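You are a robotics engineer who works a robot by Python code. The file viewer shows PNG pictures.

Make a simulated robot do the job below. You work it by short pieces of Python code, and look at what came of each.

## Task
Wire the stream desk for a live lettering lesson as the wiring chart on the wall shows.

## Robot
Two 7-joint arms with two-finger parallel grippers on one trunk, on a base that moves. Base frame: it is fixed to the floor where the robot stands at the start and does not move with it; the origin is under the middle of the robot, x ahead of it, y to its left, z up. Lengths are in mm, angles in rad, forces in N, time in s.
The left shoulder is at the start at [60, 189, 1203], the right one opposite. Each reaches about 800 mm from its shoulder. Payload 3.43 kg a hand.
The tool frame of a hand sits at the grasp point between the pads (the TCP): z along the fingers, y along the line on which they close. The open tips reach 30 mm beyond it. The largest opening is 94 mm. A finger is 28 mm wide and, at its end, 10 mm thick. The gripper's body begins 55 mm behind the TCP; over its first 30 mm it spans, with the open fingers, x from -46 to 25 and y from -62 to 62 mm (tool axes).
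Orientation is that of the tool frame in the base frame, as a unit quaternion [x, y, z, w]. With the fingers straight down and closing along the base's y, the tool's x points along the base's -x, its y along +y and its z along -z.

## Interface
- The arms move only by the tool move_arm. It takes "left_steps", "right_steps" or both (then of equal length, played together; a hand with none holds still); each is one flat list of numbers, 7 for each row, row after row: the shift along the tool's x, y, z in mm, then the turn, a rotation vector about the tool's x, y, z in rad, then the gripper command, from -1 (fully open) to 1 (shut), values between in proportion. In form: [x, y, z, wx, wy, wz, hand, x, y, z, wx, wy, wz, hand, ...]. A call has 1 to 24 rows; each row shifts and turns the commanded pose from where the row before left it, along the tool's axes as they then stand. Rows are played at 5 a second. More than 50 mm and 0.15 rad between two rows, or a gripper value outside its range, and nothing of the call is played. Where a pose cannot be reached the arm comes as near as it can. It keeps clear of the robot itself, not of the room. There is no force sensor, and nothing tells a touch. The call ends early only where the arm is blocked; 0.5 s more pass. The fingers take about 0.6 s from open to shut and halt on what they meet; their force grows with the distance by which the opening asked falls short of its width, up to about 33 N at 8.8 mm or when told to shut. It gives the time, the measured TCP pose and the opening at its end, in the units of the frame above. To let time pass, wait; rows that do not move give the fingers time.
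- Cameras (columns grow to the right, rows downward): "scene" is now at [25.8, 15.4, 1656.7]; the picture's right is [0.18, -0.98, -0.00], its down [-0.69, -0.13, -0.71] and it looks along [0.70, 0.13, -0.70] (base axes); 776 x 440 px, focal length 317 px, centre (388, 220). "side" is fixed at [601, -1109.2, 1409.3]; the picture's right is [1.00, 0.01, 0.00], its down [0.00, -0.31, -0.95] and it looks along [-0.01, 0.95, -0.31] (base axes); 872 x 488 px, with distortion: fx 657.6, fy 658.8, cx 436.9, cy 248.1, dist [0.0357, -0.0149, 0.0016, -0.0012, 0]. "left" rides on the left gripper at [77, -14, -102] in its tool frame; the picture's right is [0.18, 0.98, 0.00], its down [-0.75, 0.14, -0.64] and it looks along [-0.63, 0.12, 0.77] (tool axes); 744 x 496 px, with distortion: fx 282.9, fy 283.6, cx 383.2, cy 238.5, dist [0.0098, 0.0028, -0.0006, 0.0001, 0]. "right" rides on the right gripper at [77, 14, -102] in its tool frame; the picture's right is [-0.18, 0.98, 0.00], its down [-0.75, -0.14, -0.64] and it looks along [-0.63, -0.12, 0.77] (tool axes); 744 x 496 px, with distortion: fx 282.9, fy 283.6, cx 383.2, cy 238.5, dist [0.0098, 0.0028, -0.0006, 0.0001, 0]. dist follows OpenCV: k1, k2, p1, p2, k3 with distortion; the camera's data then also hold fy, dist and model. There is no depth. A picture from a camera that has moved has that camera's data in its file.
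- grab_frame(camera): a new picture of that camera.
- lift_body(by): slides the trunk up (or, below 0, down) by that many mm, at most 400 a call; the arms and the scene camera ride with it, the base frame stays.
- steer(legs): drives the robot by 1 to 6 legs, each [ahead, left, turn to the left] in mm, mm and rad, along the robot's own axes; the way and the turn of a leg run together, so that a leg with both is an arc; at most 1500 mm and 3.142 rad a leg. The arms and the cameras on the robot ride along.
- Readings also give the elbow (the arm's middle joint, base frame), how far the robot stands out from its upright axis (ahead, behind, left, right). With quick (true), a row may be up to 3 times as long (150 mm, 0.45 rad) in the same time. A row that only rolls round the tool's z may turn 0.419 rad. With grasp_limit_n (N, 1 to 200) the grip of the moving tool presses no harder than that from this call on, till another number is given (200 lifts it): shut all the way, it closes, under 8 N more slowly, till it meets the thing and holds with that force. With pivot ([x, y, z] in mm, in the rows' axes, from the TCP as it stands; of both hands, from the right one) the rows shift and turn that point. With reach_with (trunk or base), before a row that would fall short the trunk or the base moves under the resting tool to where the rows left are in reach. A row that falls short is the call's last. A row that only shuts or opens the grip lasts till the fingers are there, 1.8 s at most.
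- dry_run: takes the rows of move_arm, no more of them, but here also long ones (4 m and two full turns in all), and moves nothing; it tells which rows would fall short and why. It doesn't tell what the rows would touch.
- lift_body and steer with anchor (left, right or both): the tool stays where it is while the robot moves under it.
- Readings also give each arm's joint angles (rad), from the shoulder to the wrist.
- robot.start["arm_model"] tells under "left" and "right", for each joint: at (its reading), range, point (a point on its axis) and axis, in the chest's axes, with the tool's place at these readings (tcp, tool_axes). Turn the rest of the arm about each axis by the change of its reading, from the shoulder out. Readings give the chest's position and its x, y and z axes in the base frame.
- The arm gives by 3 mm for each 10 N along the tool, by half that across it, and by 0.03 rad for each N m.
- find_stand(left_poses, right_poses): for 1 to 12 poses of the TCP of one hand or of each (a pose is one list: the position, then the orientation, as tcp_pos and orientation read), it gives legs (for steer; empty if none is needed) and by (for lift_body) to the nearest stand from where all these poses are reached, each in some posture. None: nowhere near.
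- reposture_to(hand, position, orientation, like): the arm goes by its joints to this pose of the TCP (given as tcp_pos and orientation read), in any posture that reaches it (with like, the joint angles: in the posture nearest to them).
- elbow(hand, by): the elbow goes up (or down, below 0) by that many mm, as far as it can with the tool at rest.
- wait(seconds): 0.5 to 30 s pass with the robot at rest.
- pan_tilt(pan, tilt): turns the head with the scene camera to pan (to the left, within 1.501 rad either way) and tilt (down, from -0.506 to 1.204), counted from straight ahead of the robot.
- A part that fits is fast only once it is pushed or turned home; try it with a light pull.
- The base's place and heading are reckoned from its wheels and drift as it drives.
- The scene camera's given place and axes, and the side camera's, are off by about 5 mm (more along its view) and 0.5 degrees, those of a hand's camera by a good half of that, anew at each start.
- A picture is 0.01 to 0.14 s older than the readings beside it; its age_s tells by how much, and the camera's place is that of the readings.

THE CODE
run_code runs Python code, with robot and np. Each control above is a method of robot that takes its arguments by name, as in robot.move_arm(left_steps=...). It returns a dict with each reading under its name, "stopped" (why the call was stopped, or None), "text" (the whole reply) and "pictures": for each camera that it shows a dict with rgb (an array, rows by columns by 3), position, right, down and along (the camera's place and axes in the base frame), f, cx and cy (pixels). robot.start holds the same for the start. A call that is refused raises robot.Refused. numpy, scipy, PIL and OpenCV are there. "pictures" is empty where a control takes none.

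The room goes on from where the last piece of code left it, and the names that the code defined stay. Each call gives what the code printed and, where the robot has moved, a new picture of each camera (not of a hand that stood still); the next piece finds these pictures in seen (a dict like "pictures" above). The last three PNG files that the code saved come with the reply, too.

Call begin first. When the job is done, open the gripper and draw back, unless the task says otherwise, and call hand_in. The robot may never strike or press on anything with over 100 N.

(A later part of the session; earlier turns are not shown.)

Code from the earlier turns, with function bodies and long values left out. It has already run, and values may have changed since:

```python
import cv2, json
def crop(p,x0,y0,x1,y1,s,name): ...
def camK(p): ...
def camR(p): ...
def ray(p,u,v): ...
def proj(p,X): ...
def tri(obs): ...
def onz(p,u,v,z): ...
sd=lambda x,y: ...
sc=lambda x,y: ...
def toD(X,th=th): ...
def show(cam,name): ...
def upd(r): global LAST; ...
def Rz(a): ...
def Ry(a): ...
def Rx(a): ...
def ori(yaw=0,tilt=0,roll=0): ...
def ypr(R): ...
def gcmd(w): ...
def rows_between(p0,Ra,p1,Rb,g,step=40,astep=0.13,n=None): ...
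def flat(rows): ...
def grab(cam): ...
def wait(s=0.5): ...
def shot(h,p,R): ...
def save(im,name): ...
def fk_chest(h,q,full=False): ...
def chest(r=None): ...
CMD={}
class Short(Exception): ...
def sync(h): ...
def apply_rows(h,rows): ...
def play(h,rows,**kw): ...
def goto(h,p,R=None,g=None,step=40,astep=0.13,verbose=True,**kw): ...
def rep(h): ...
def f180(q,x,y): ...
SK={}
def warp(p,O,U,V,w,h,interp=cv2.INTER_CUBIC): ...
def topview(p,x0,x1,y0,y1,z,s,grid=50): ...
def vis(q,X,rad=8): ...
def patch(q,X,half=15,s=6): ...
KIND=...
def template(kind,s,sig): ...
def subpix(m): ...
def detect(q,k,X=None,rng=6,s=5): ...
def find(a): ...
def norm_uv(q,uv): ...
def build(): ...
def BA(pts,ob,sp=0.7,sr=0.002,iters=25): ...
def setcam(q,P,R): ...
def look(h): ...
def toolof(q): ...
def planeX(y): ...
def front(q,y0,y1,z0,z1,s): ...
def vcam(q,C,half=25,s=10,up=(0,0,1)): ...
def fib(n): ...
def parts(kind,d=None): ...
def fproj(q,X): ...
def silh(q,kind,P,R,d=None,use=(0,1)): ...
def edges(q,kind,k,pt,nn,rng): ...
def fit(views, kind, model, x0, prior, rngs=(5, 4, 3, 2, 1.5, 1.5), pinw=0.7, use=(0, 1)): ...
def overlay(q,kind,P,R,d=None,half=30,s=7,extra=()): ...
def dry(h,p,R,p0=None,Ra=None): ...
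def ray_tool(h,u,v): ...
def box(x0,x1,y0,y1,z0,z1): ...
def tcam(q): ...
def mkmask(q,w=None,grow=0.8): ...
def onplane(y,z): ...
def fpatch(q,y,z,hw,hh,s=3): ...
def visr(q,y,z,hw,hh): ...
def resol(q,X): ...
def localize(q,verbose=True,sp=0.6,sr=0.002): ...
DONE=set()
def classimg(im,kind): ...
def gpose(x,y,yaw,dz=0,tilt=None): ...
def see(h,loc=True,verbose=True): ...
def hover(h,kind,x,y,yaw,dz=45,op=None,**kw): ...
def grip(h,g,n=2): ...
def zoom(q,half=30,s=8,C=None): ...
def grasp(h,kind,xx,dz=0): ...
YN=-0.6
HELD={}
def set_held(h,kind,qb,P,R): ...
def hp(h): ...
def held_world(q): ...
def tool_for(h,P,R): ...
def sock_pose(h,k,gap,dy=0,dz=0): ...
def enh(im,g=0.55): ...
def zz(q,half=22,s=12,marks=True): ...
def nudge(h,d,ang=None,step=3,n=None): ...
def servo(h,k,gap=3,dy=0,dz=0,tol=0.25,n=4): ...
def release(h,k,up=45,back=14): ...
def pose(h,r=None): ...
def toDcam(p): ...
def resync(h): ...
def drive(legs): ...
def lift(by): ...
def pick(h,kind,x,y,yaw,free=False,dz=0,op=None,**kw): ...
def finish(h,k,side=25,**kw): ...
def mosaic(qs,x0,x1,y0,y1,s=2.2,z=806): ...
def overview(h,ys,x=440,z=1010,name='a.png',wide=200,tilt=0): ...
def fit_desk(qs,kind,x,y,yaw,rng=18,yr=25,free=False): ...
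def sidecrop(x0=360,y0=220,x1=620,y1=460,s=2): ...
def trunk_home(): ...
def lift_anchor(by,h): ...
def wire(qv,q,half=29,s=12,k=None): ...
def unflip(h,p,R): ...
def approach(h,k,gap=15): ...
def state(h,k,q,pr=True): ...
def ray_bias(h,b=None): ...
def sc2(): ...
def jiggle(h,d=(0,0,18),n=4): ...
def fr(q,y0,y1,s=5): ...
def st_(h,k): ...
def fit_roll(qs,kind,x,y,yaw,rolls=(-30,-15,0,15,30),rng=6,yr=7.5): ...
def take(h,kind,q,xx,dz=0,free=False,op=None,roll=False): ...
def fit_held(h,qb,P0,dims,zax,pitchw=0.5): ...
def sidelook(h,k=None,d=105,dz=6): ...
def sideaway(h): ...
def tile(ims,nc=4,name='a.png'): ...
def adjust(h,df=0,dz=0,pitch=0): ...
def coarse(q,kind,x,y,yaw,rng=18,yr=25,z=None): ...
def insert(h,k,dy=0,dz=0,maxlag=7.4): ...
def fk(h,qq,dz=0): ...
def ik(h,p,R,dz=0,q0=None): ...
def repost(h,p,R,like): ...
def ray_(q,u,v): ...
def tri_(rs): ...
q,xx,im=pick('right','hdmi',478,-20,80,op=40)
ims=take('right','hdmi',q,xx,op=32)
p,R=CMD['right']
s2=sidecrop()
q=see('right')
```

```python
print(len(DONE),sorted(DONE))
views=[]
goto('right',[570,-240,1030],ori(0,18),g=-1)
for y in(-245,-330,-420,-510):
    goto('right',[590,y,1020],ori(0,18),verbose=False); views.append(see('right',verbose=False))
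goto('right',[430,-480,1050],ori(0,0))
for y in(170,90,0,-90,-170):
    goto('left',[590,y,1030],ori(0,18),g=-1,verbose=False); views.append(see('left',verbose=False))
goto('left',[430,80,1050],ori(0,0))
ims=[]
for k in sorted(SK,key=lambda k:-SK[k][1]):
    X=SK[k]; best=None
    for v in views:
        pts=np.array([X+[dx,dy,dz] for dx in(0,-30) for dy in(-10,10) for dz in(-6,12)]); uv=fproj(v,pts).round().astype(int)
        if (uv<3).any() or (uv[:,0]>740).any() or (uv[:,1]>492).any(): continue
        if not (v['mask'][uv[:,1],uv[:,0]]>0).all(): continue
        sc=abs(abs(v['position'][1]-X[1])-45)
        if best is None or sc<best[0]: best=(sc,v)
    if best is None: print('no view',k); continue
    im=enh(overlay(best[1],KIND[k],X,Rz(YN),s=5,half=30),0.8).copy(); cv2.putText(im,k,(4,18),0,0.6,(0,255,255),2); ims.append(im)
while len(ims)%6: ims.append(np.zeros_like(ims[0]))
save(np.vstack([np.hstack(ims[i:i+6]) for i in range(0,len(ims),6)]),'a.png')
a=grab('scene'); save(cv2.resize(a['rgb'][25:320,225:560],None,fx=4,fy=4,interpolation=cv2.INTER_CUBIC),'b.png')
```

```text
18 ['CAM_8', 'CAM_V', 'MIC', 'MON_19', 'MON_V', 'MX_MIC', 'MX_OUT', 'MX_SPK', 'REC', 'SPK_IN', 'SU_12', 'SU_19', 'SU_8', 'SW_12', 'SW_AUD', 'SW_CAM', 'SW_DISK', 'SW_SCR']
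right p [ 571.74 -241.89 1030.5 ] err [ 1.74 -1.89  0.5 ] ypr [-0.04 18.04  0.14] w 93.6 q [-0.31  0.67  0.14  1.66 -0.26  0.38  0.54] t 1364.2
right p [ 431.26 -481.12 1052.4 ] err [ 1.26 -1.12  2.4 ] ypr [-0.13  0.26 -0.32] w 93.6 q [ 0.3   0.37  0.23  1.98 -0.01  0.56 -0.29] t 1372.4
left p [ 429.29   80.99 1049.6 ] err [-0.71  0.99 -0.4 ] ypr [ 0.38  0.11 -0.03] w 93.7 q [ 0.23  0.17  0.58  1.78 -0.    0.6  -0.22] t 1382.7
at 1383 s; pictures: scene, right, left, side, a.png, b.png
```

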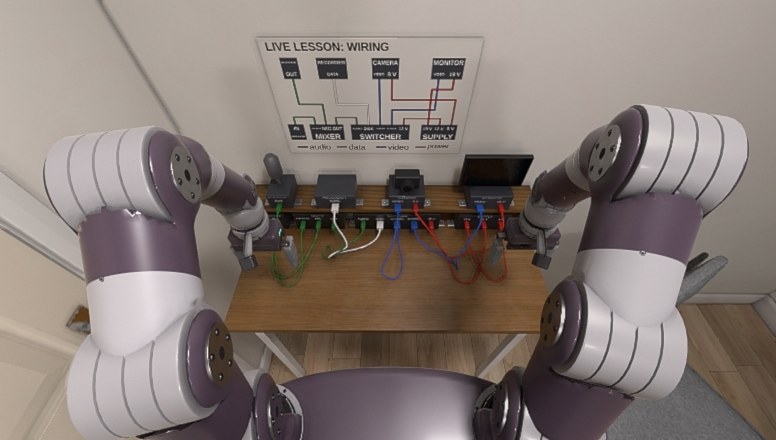

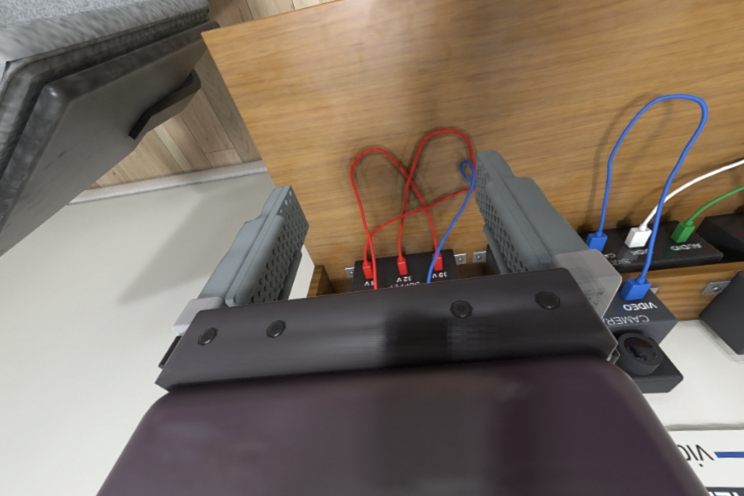

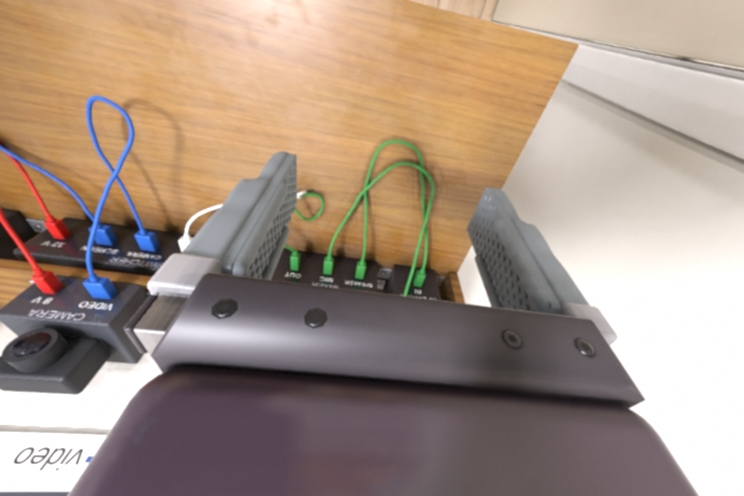

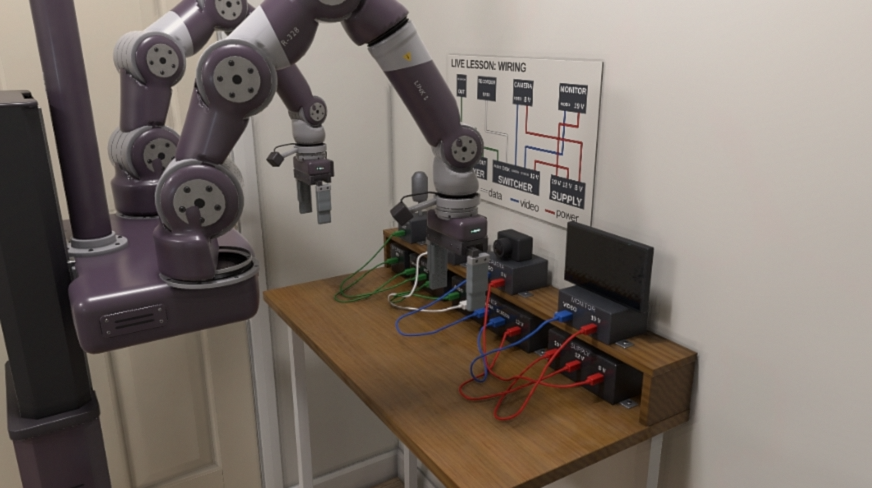

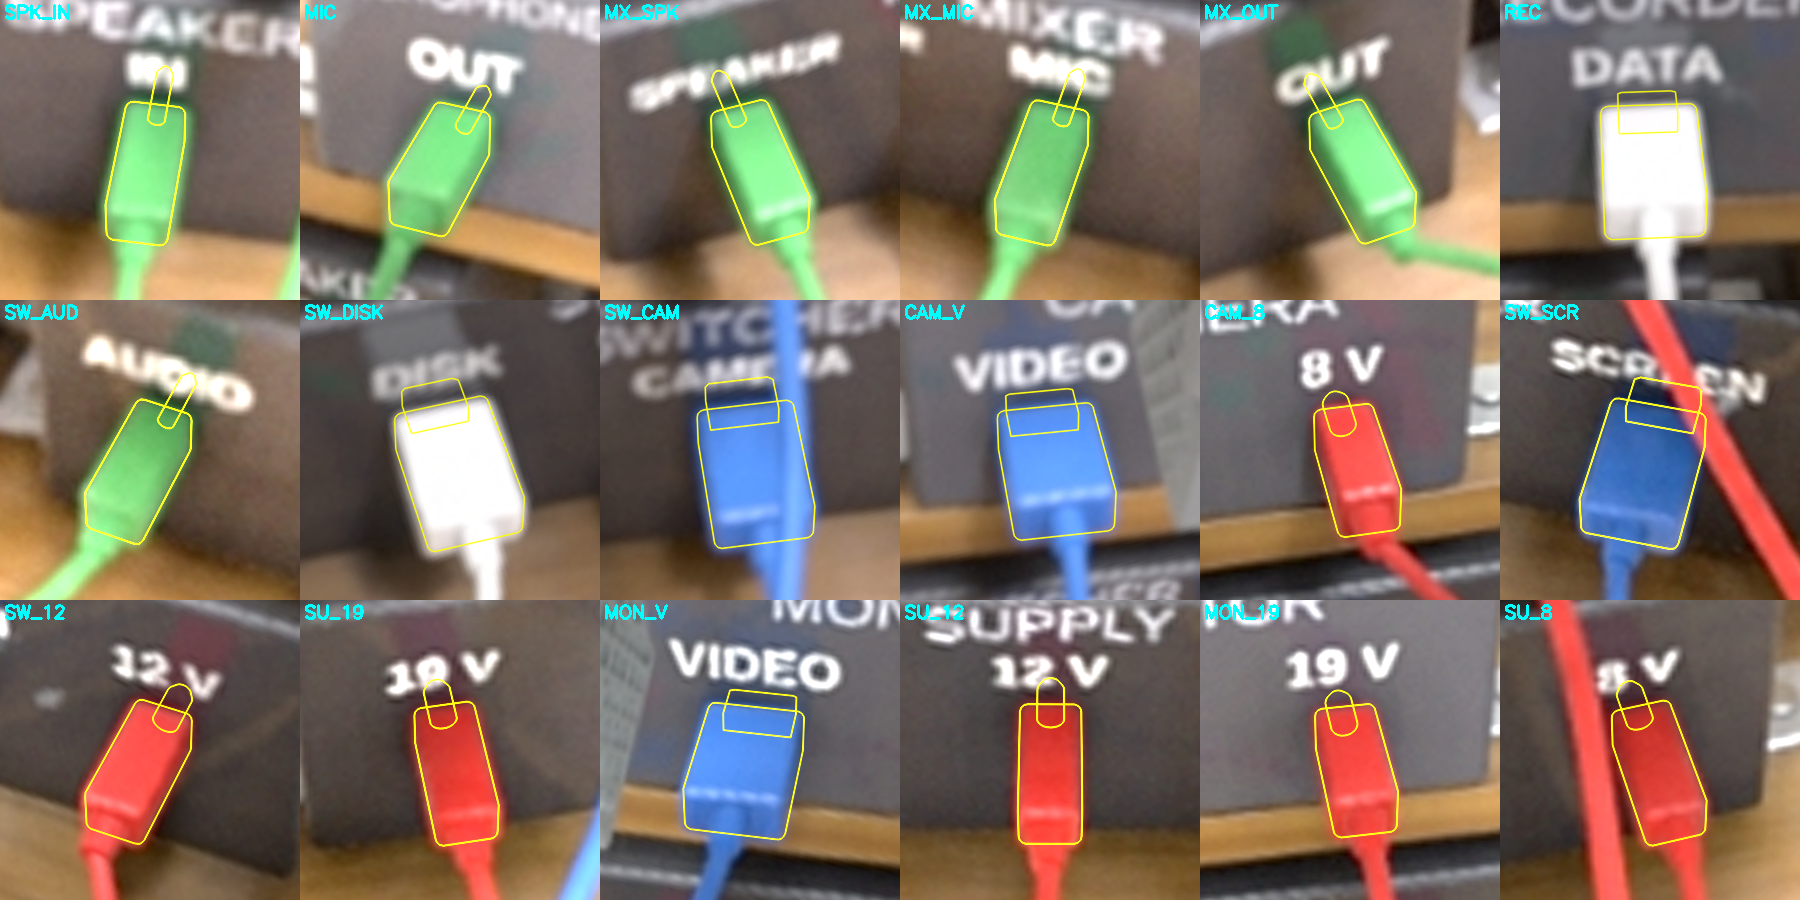

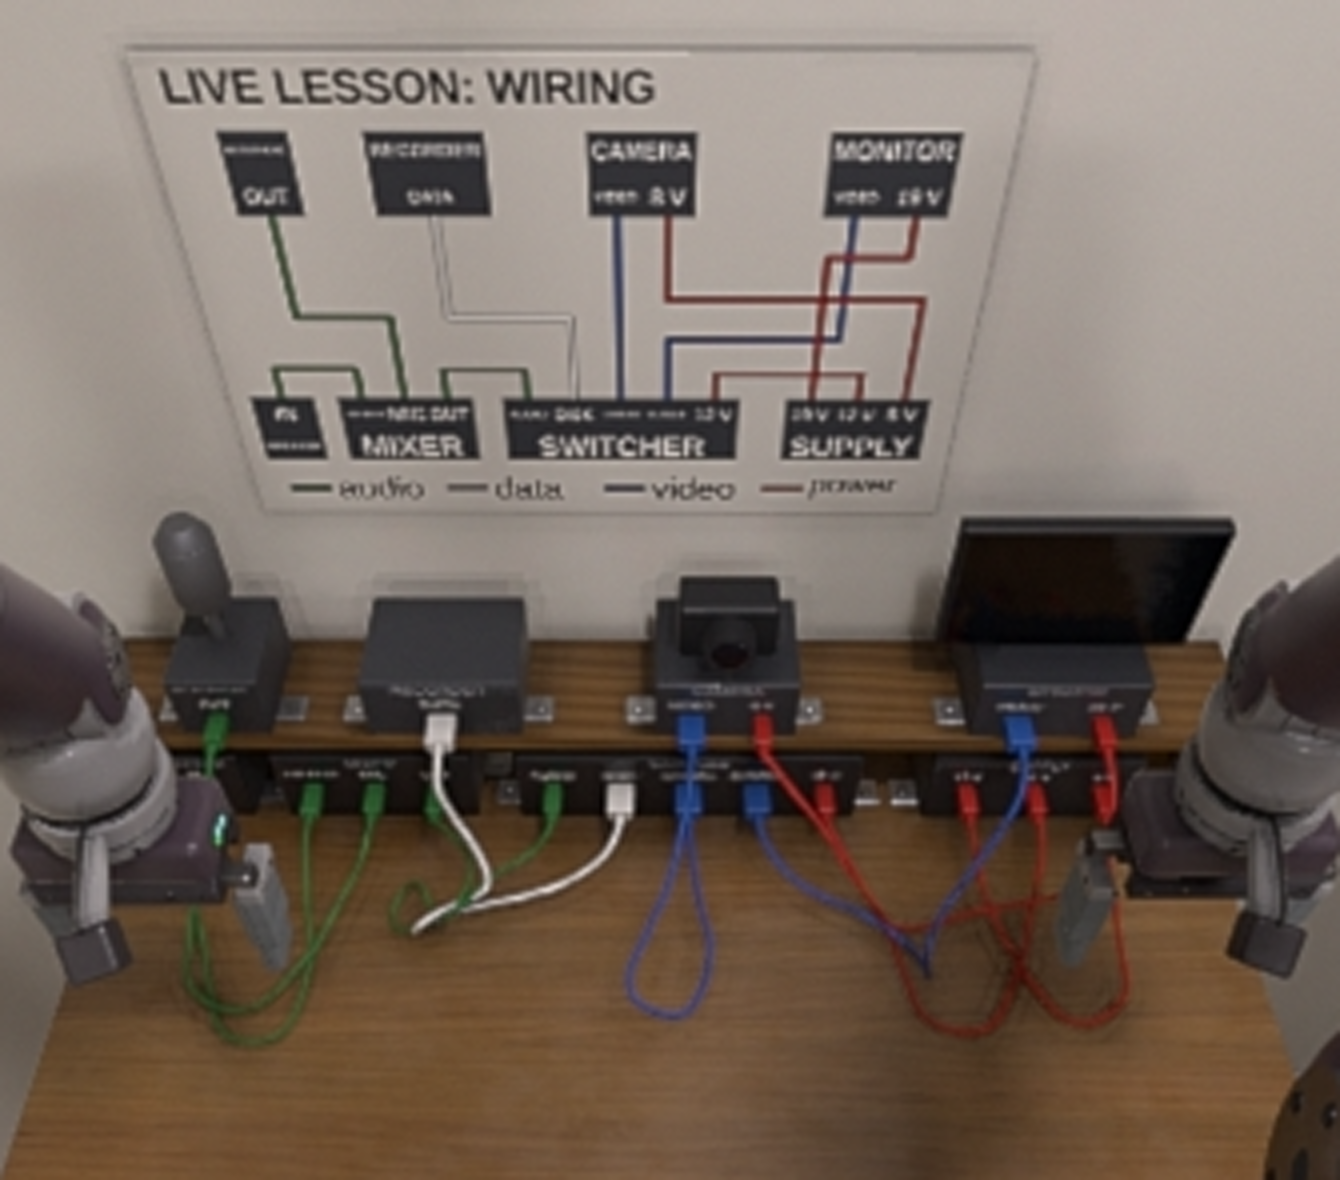

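```python
goto('left',[380,130,1080],ori(0,0),g=-1); goto('right',[380,-540,1080],ori(0,0),g=-1); wait(4)
a=grab('scene'); save(cv2.resize(a['rgb'][145:335,220:565],None,fx=4,fy=4,interpolation=cv2.INTER_CUBIC),'a.png')
```

```text
left p [ 379.11  130.12 1080.7 ] err [-0.89  0.12  0.7 ] ypr [0.38 0.25 0.04] w 93.7 q [ 0.42  0.02  0.57  1.9   0.    0.65 -0.42] t 1383.6
right p [ 379.81 -540.31 1081.1 ] err [-0.19 -0.31  1.1 ] ypr [-0.13  0.11 -0.03] w 93.6 q [ 0.53  0.26  0.21  2.05  0.    0.61 -0.53] t 1384.7
at 1389 s; pictures: scene, right, left, side, a.png
```

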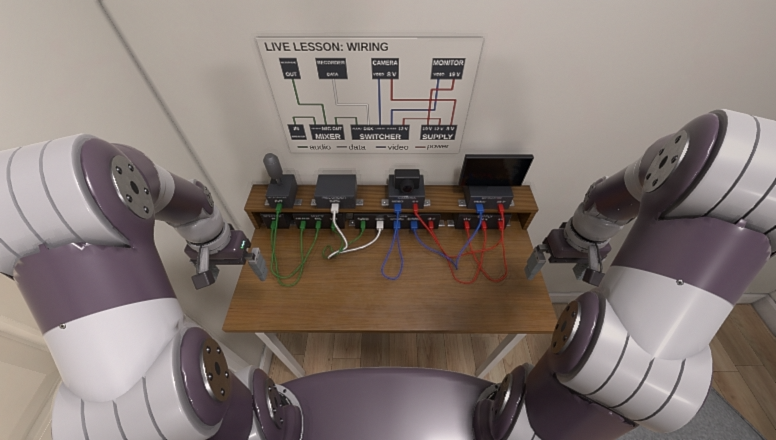

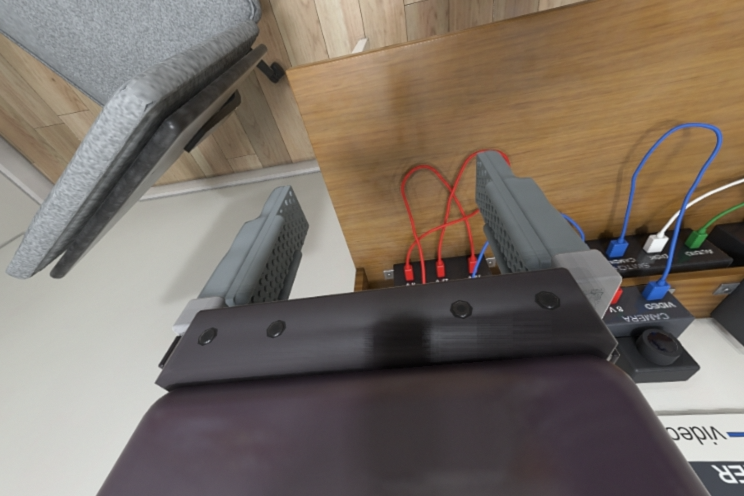

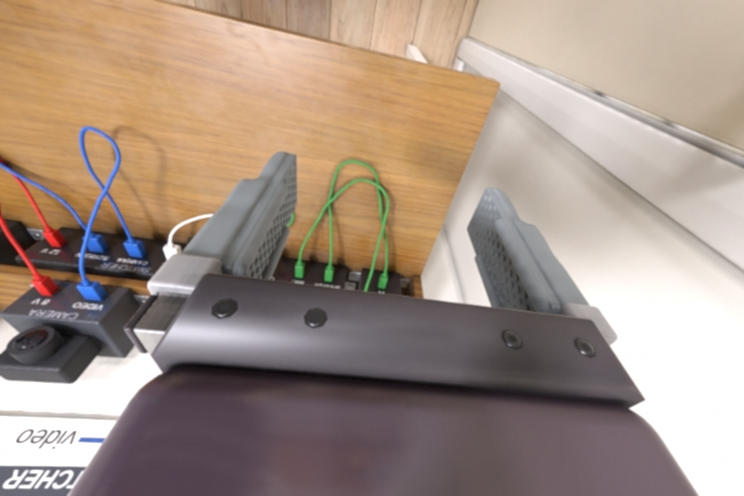

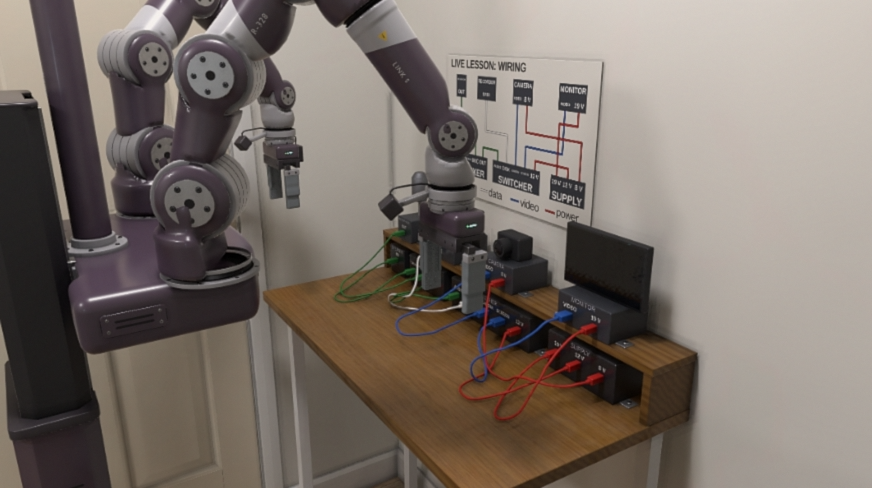

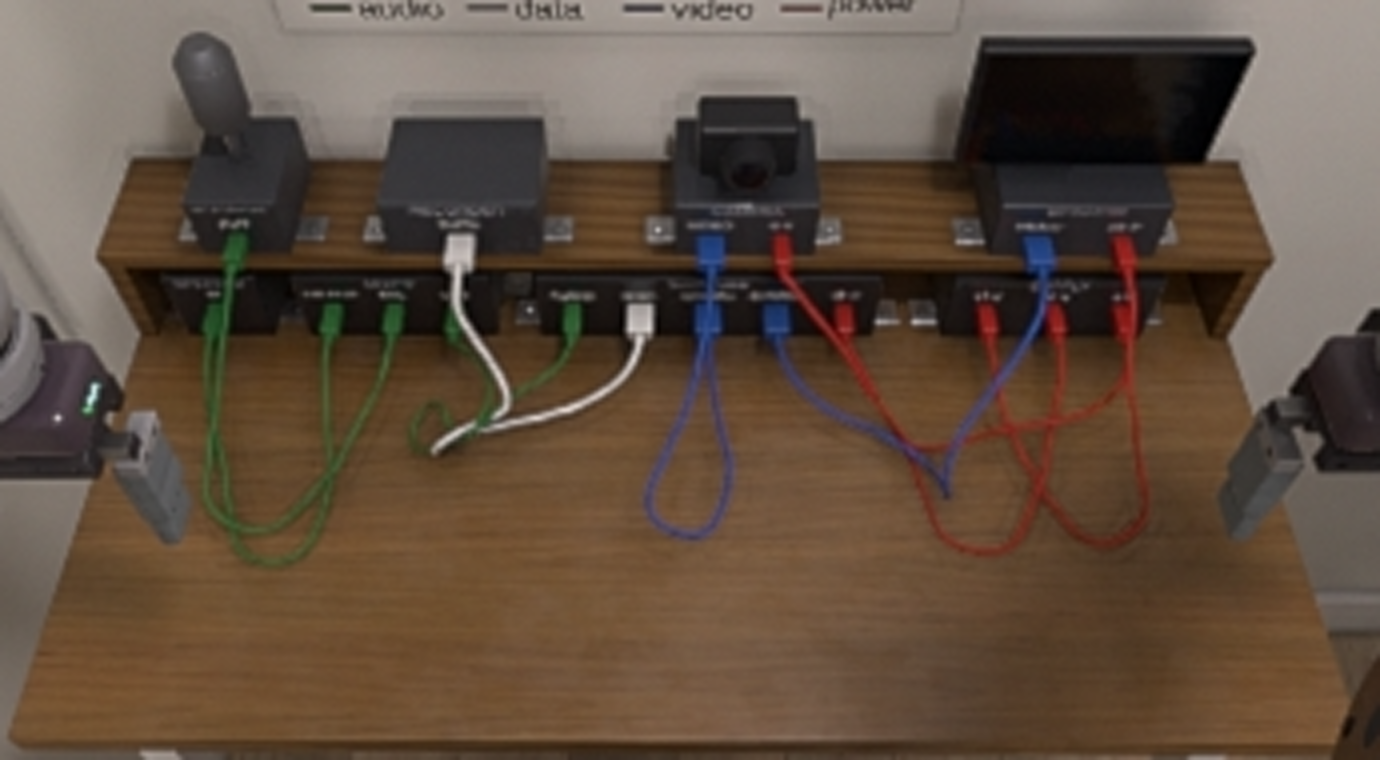

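Request:
hand_in()

```text
Handed in.
```

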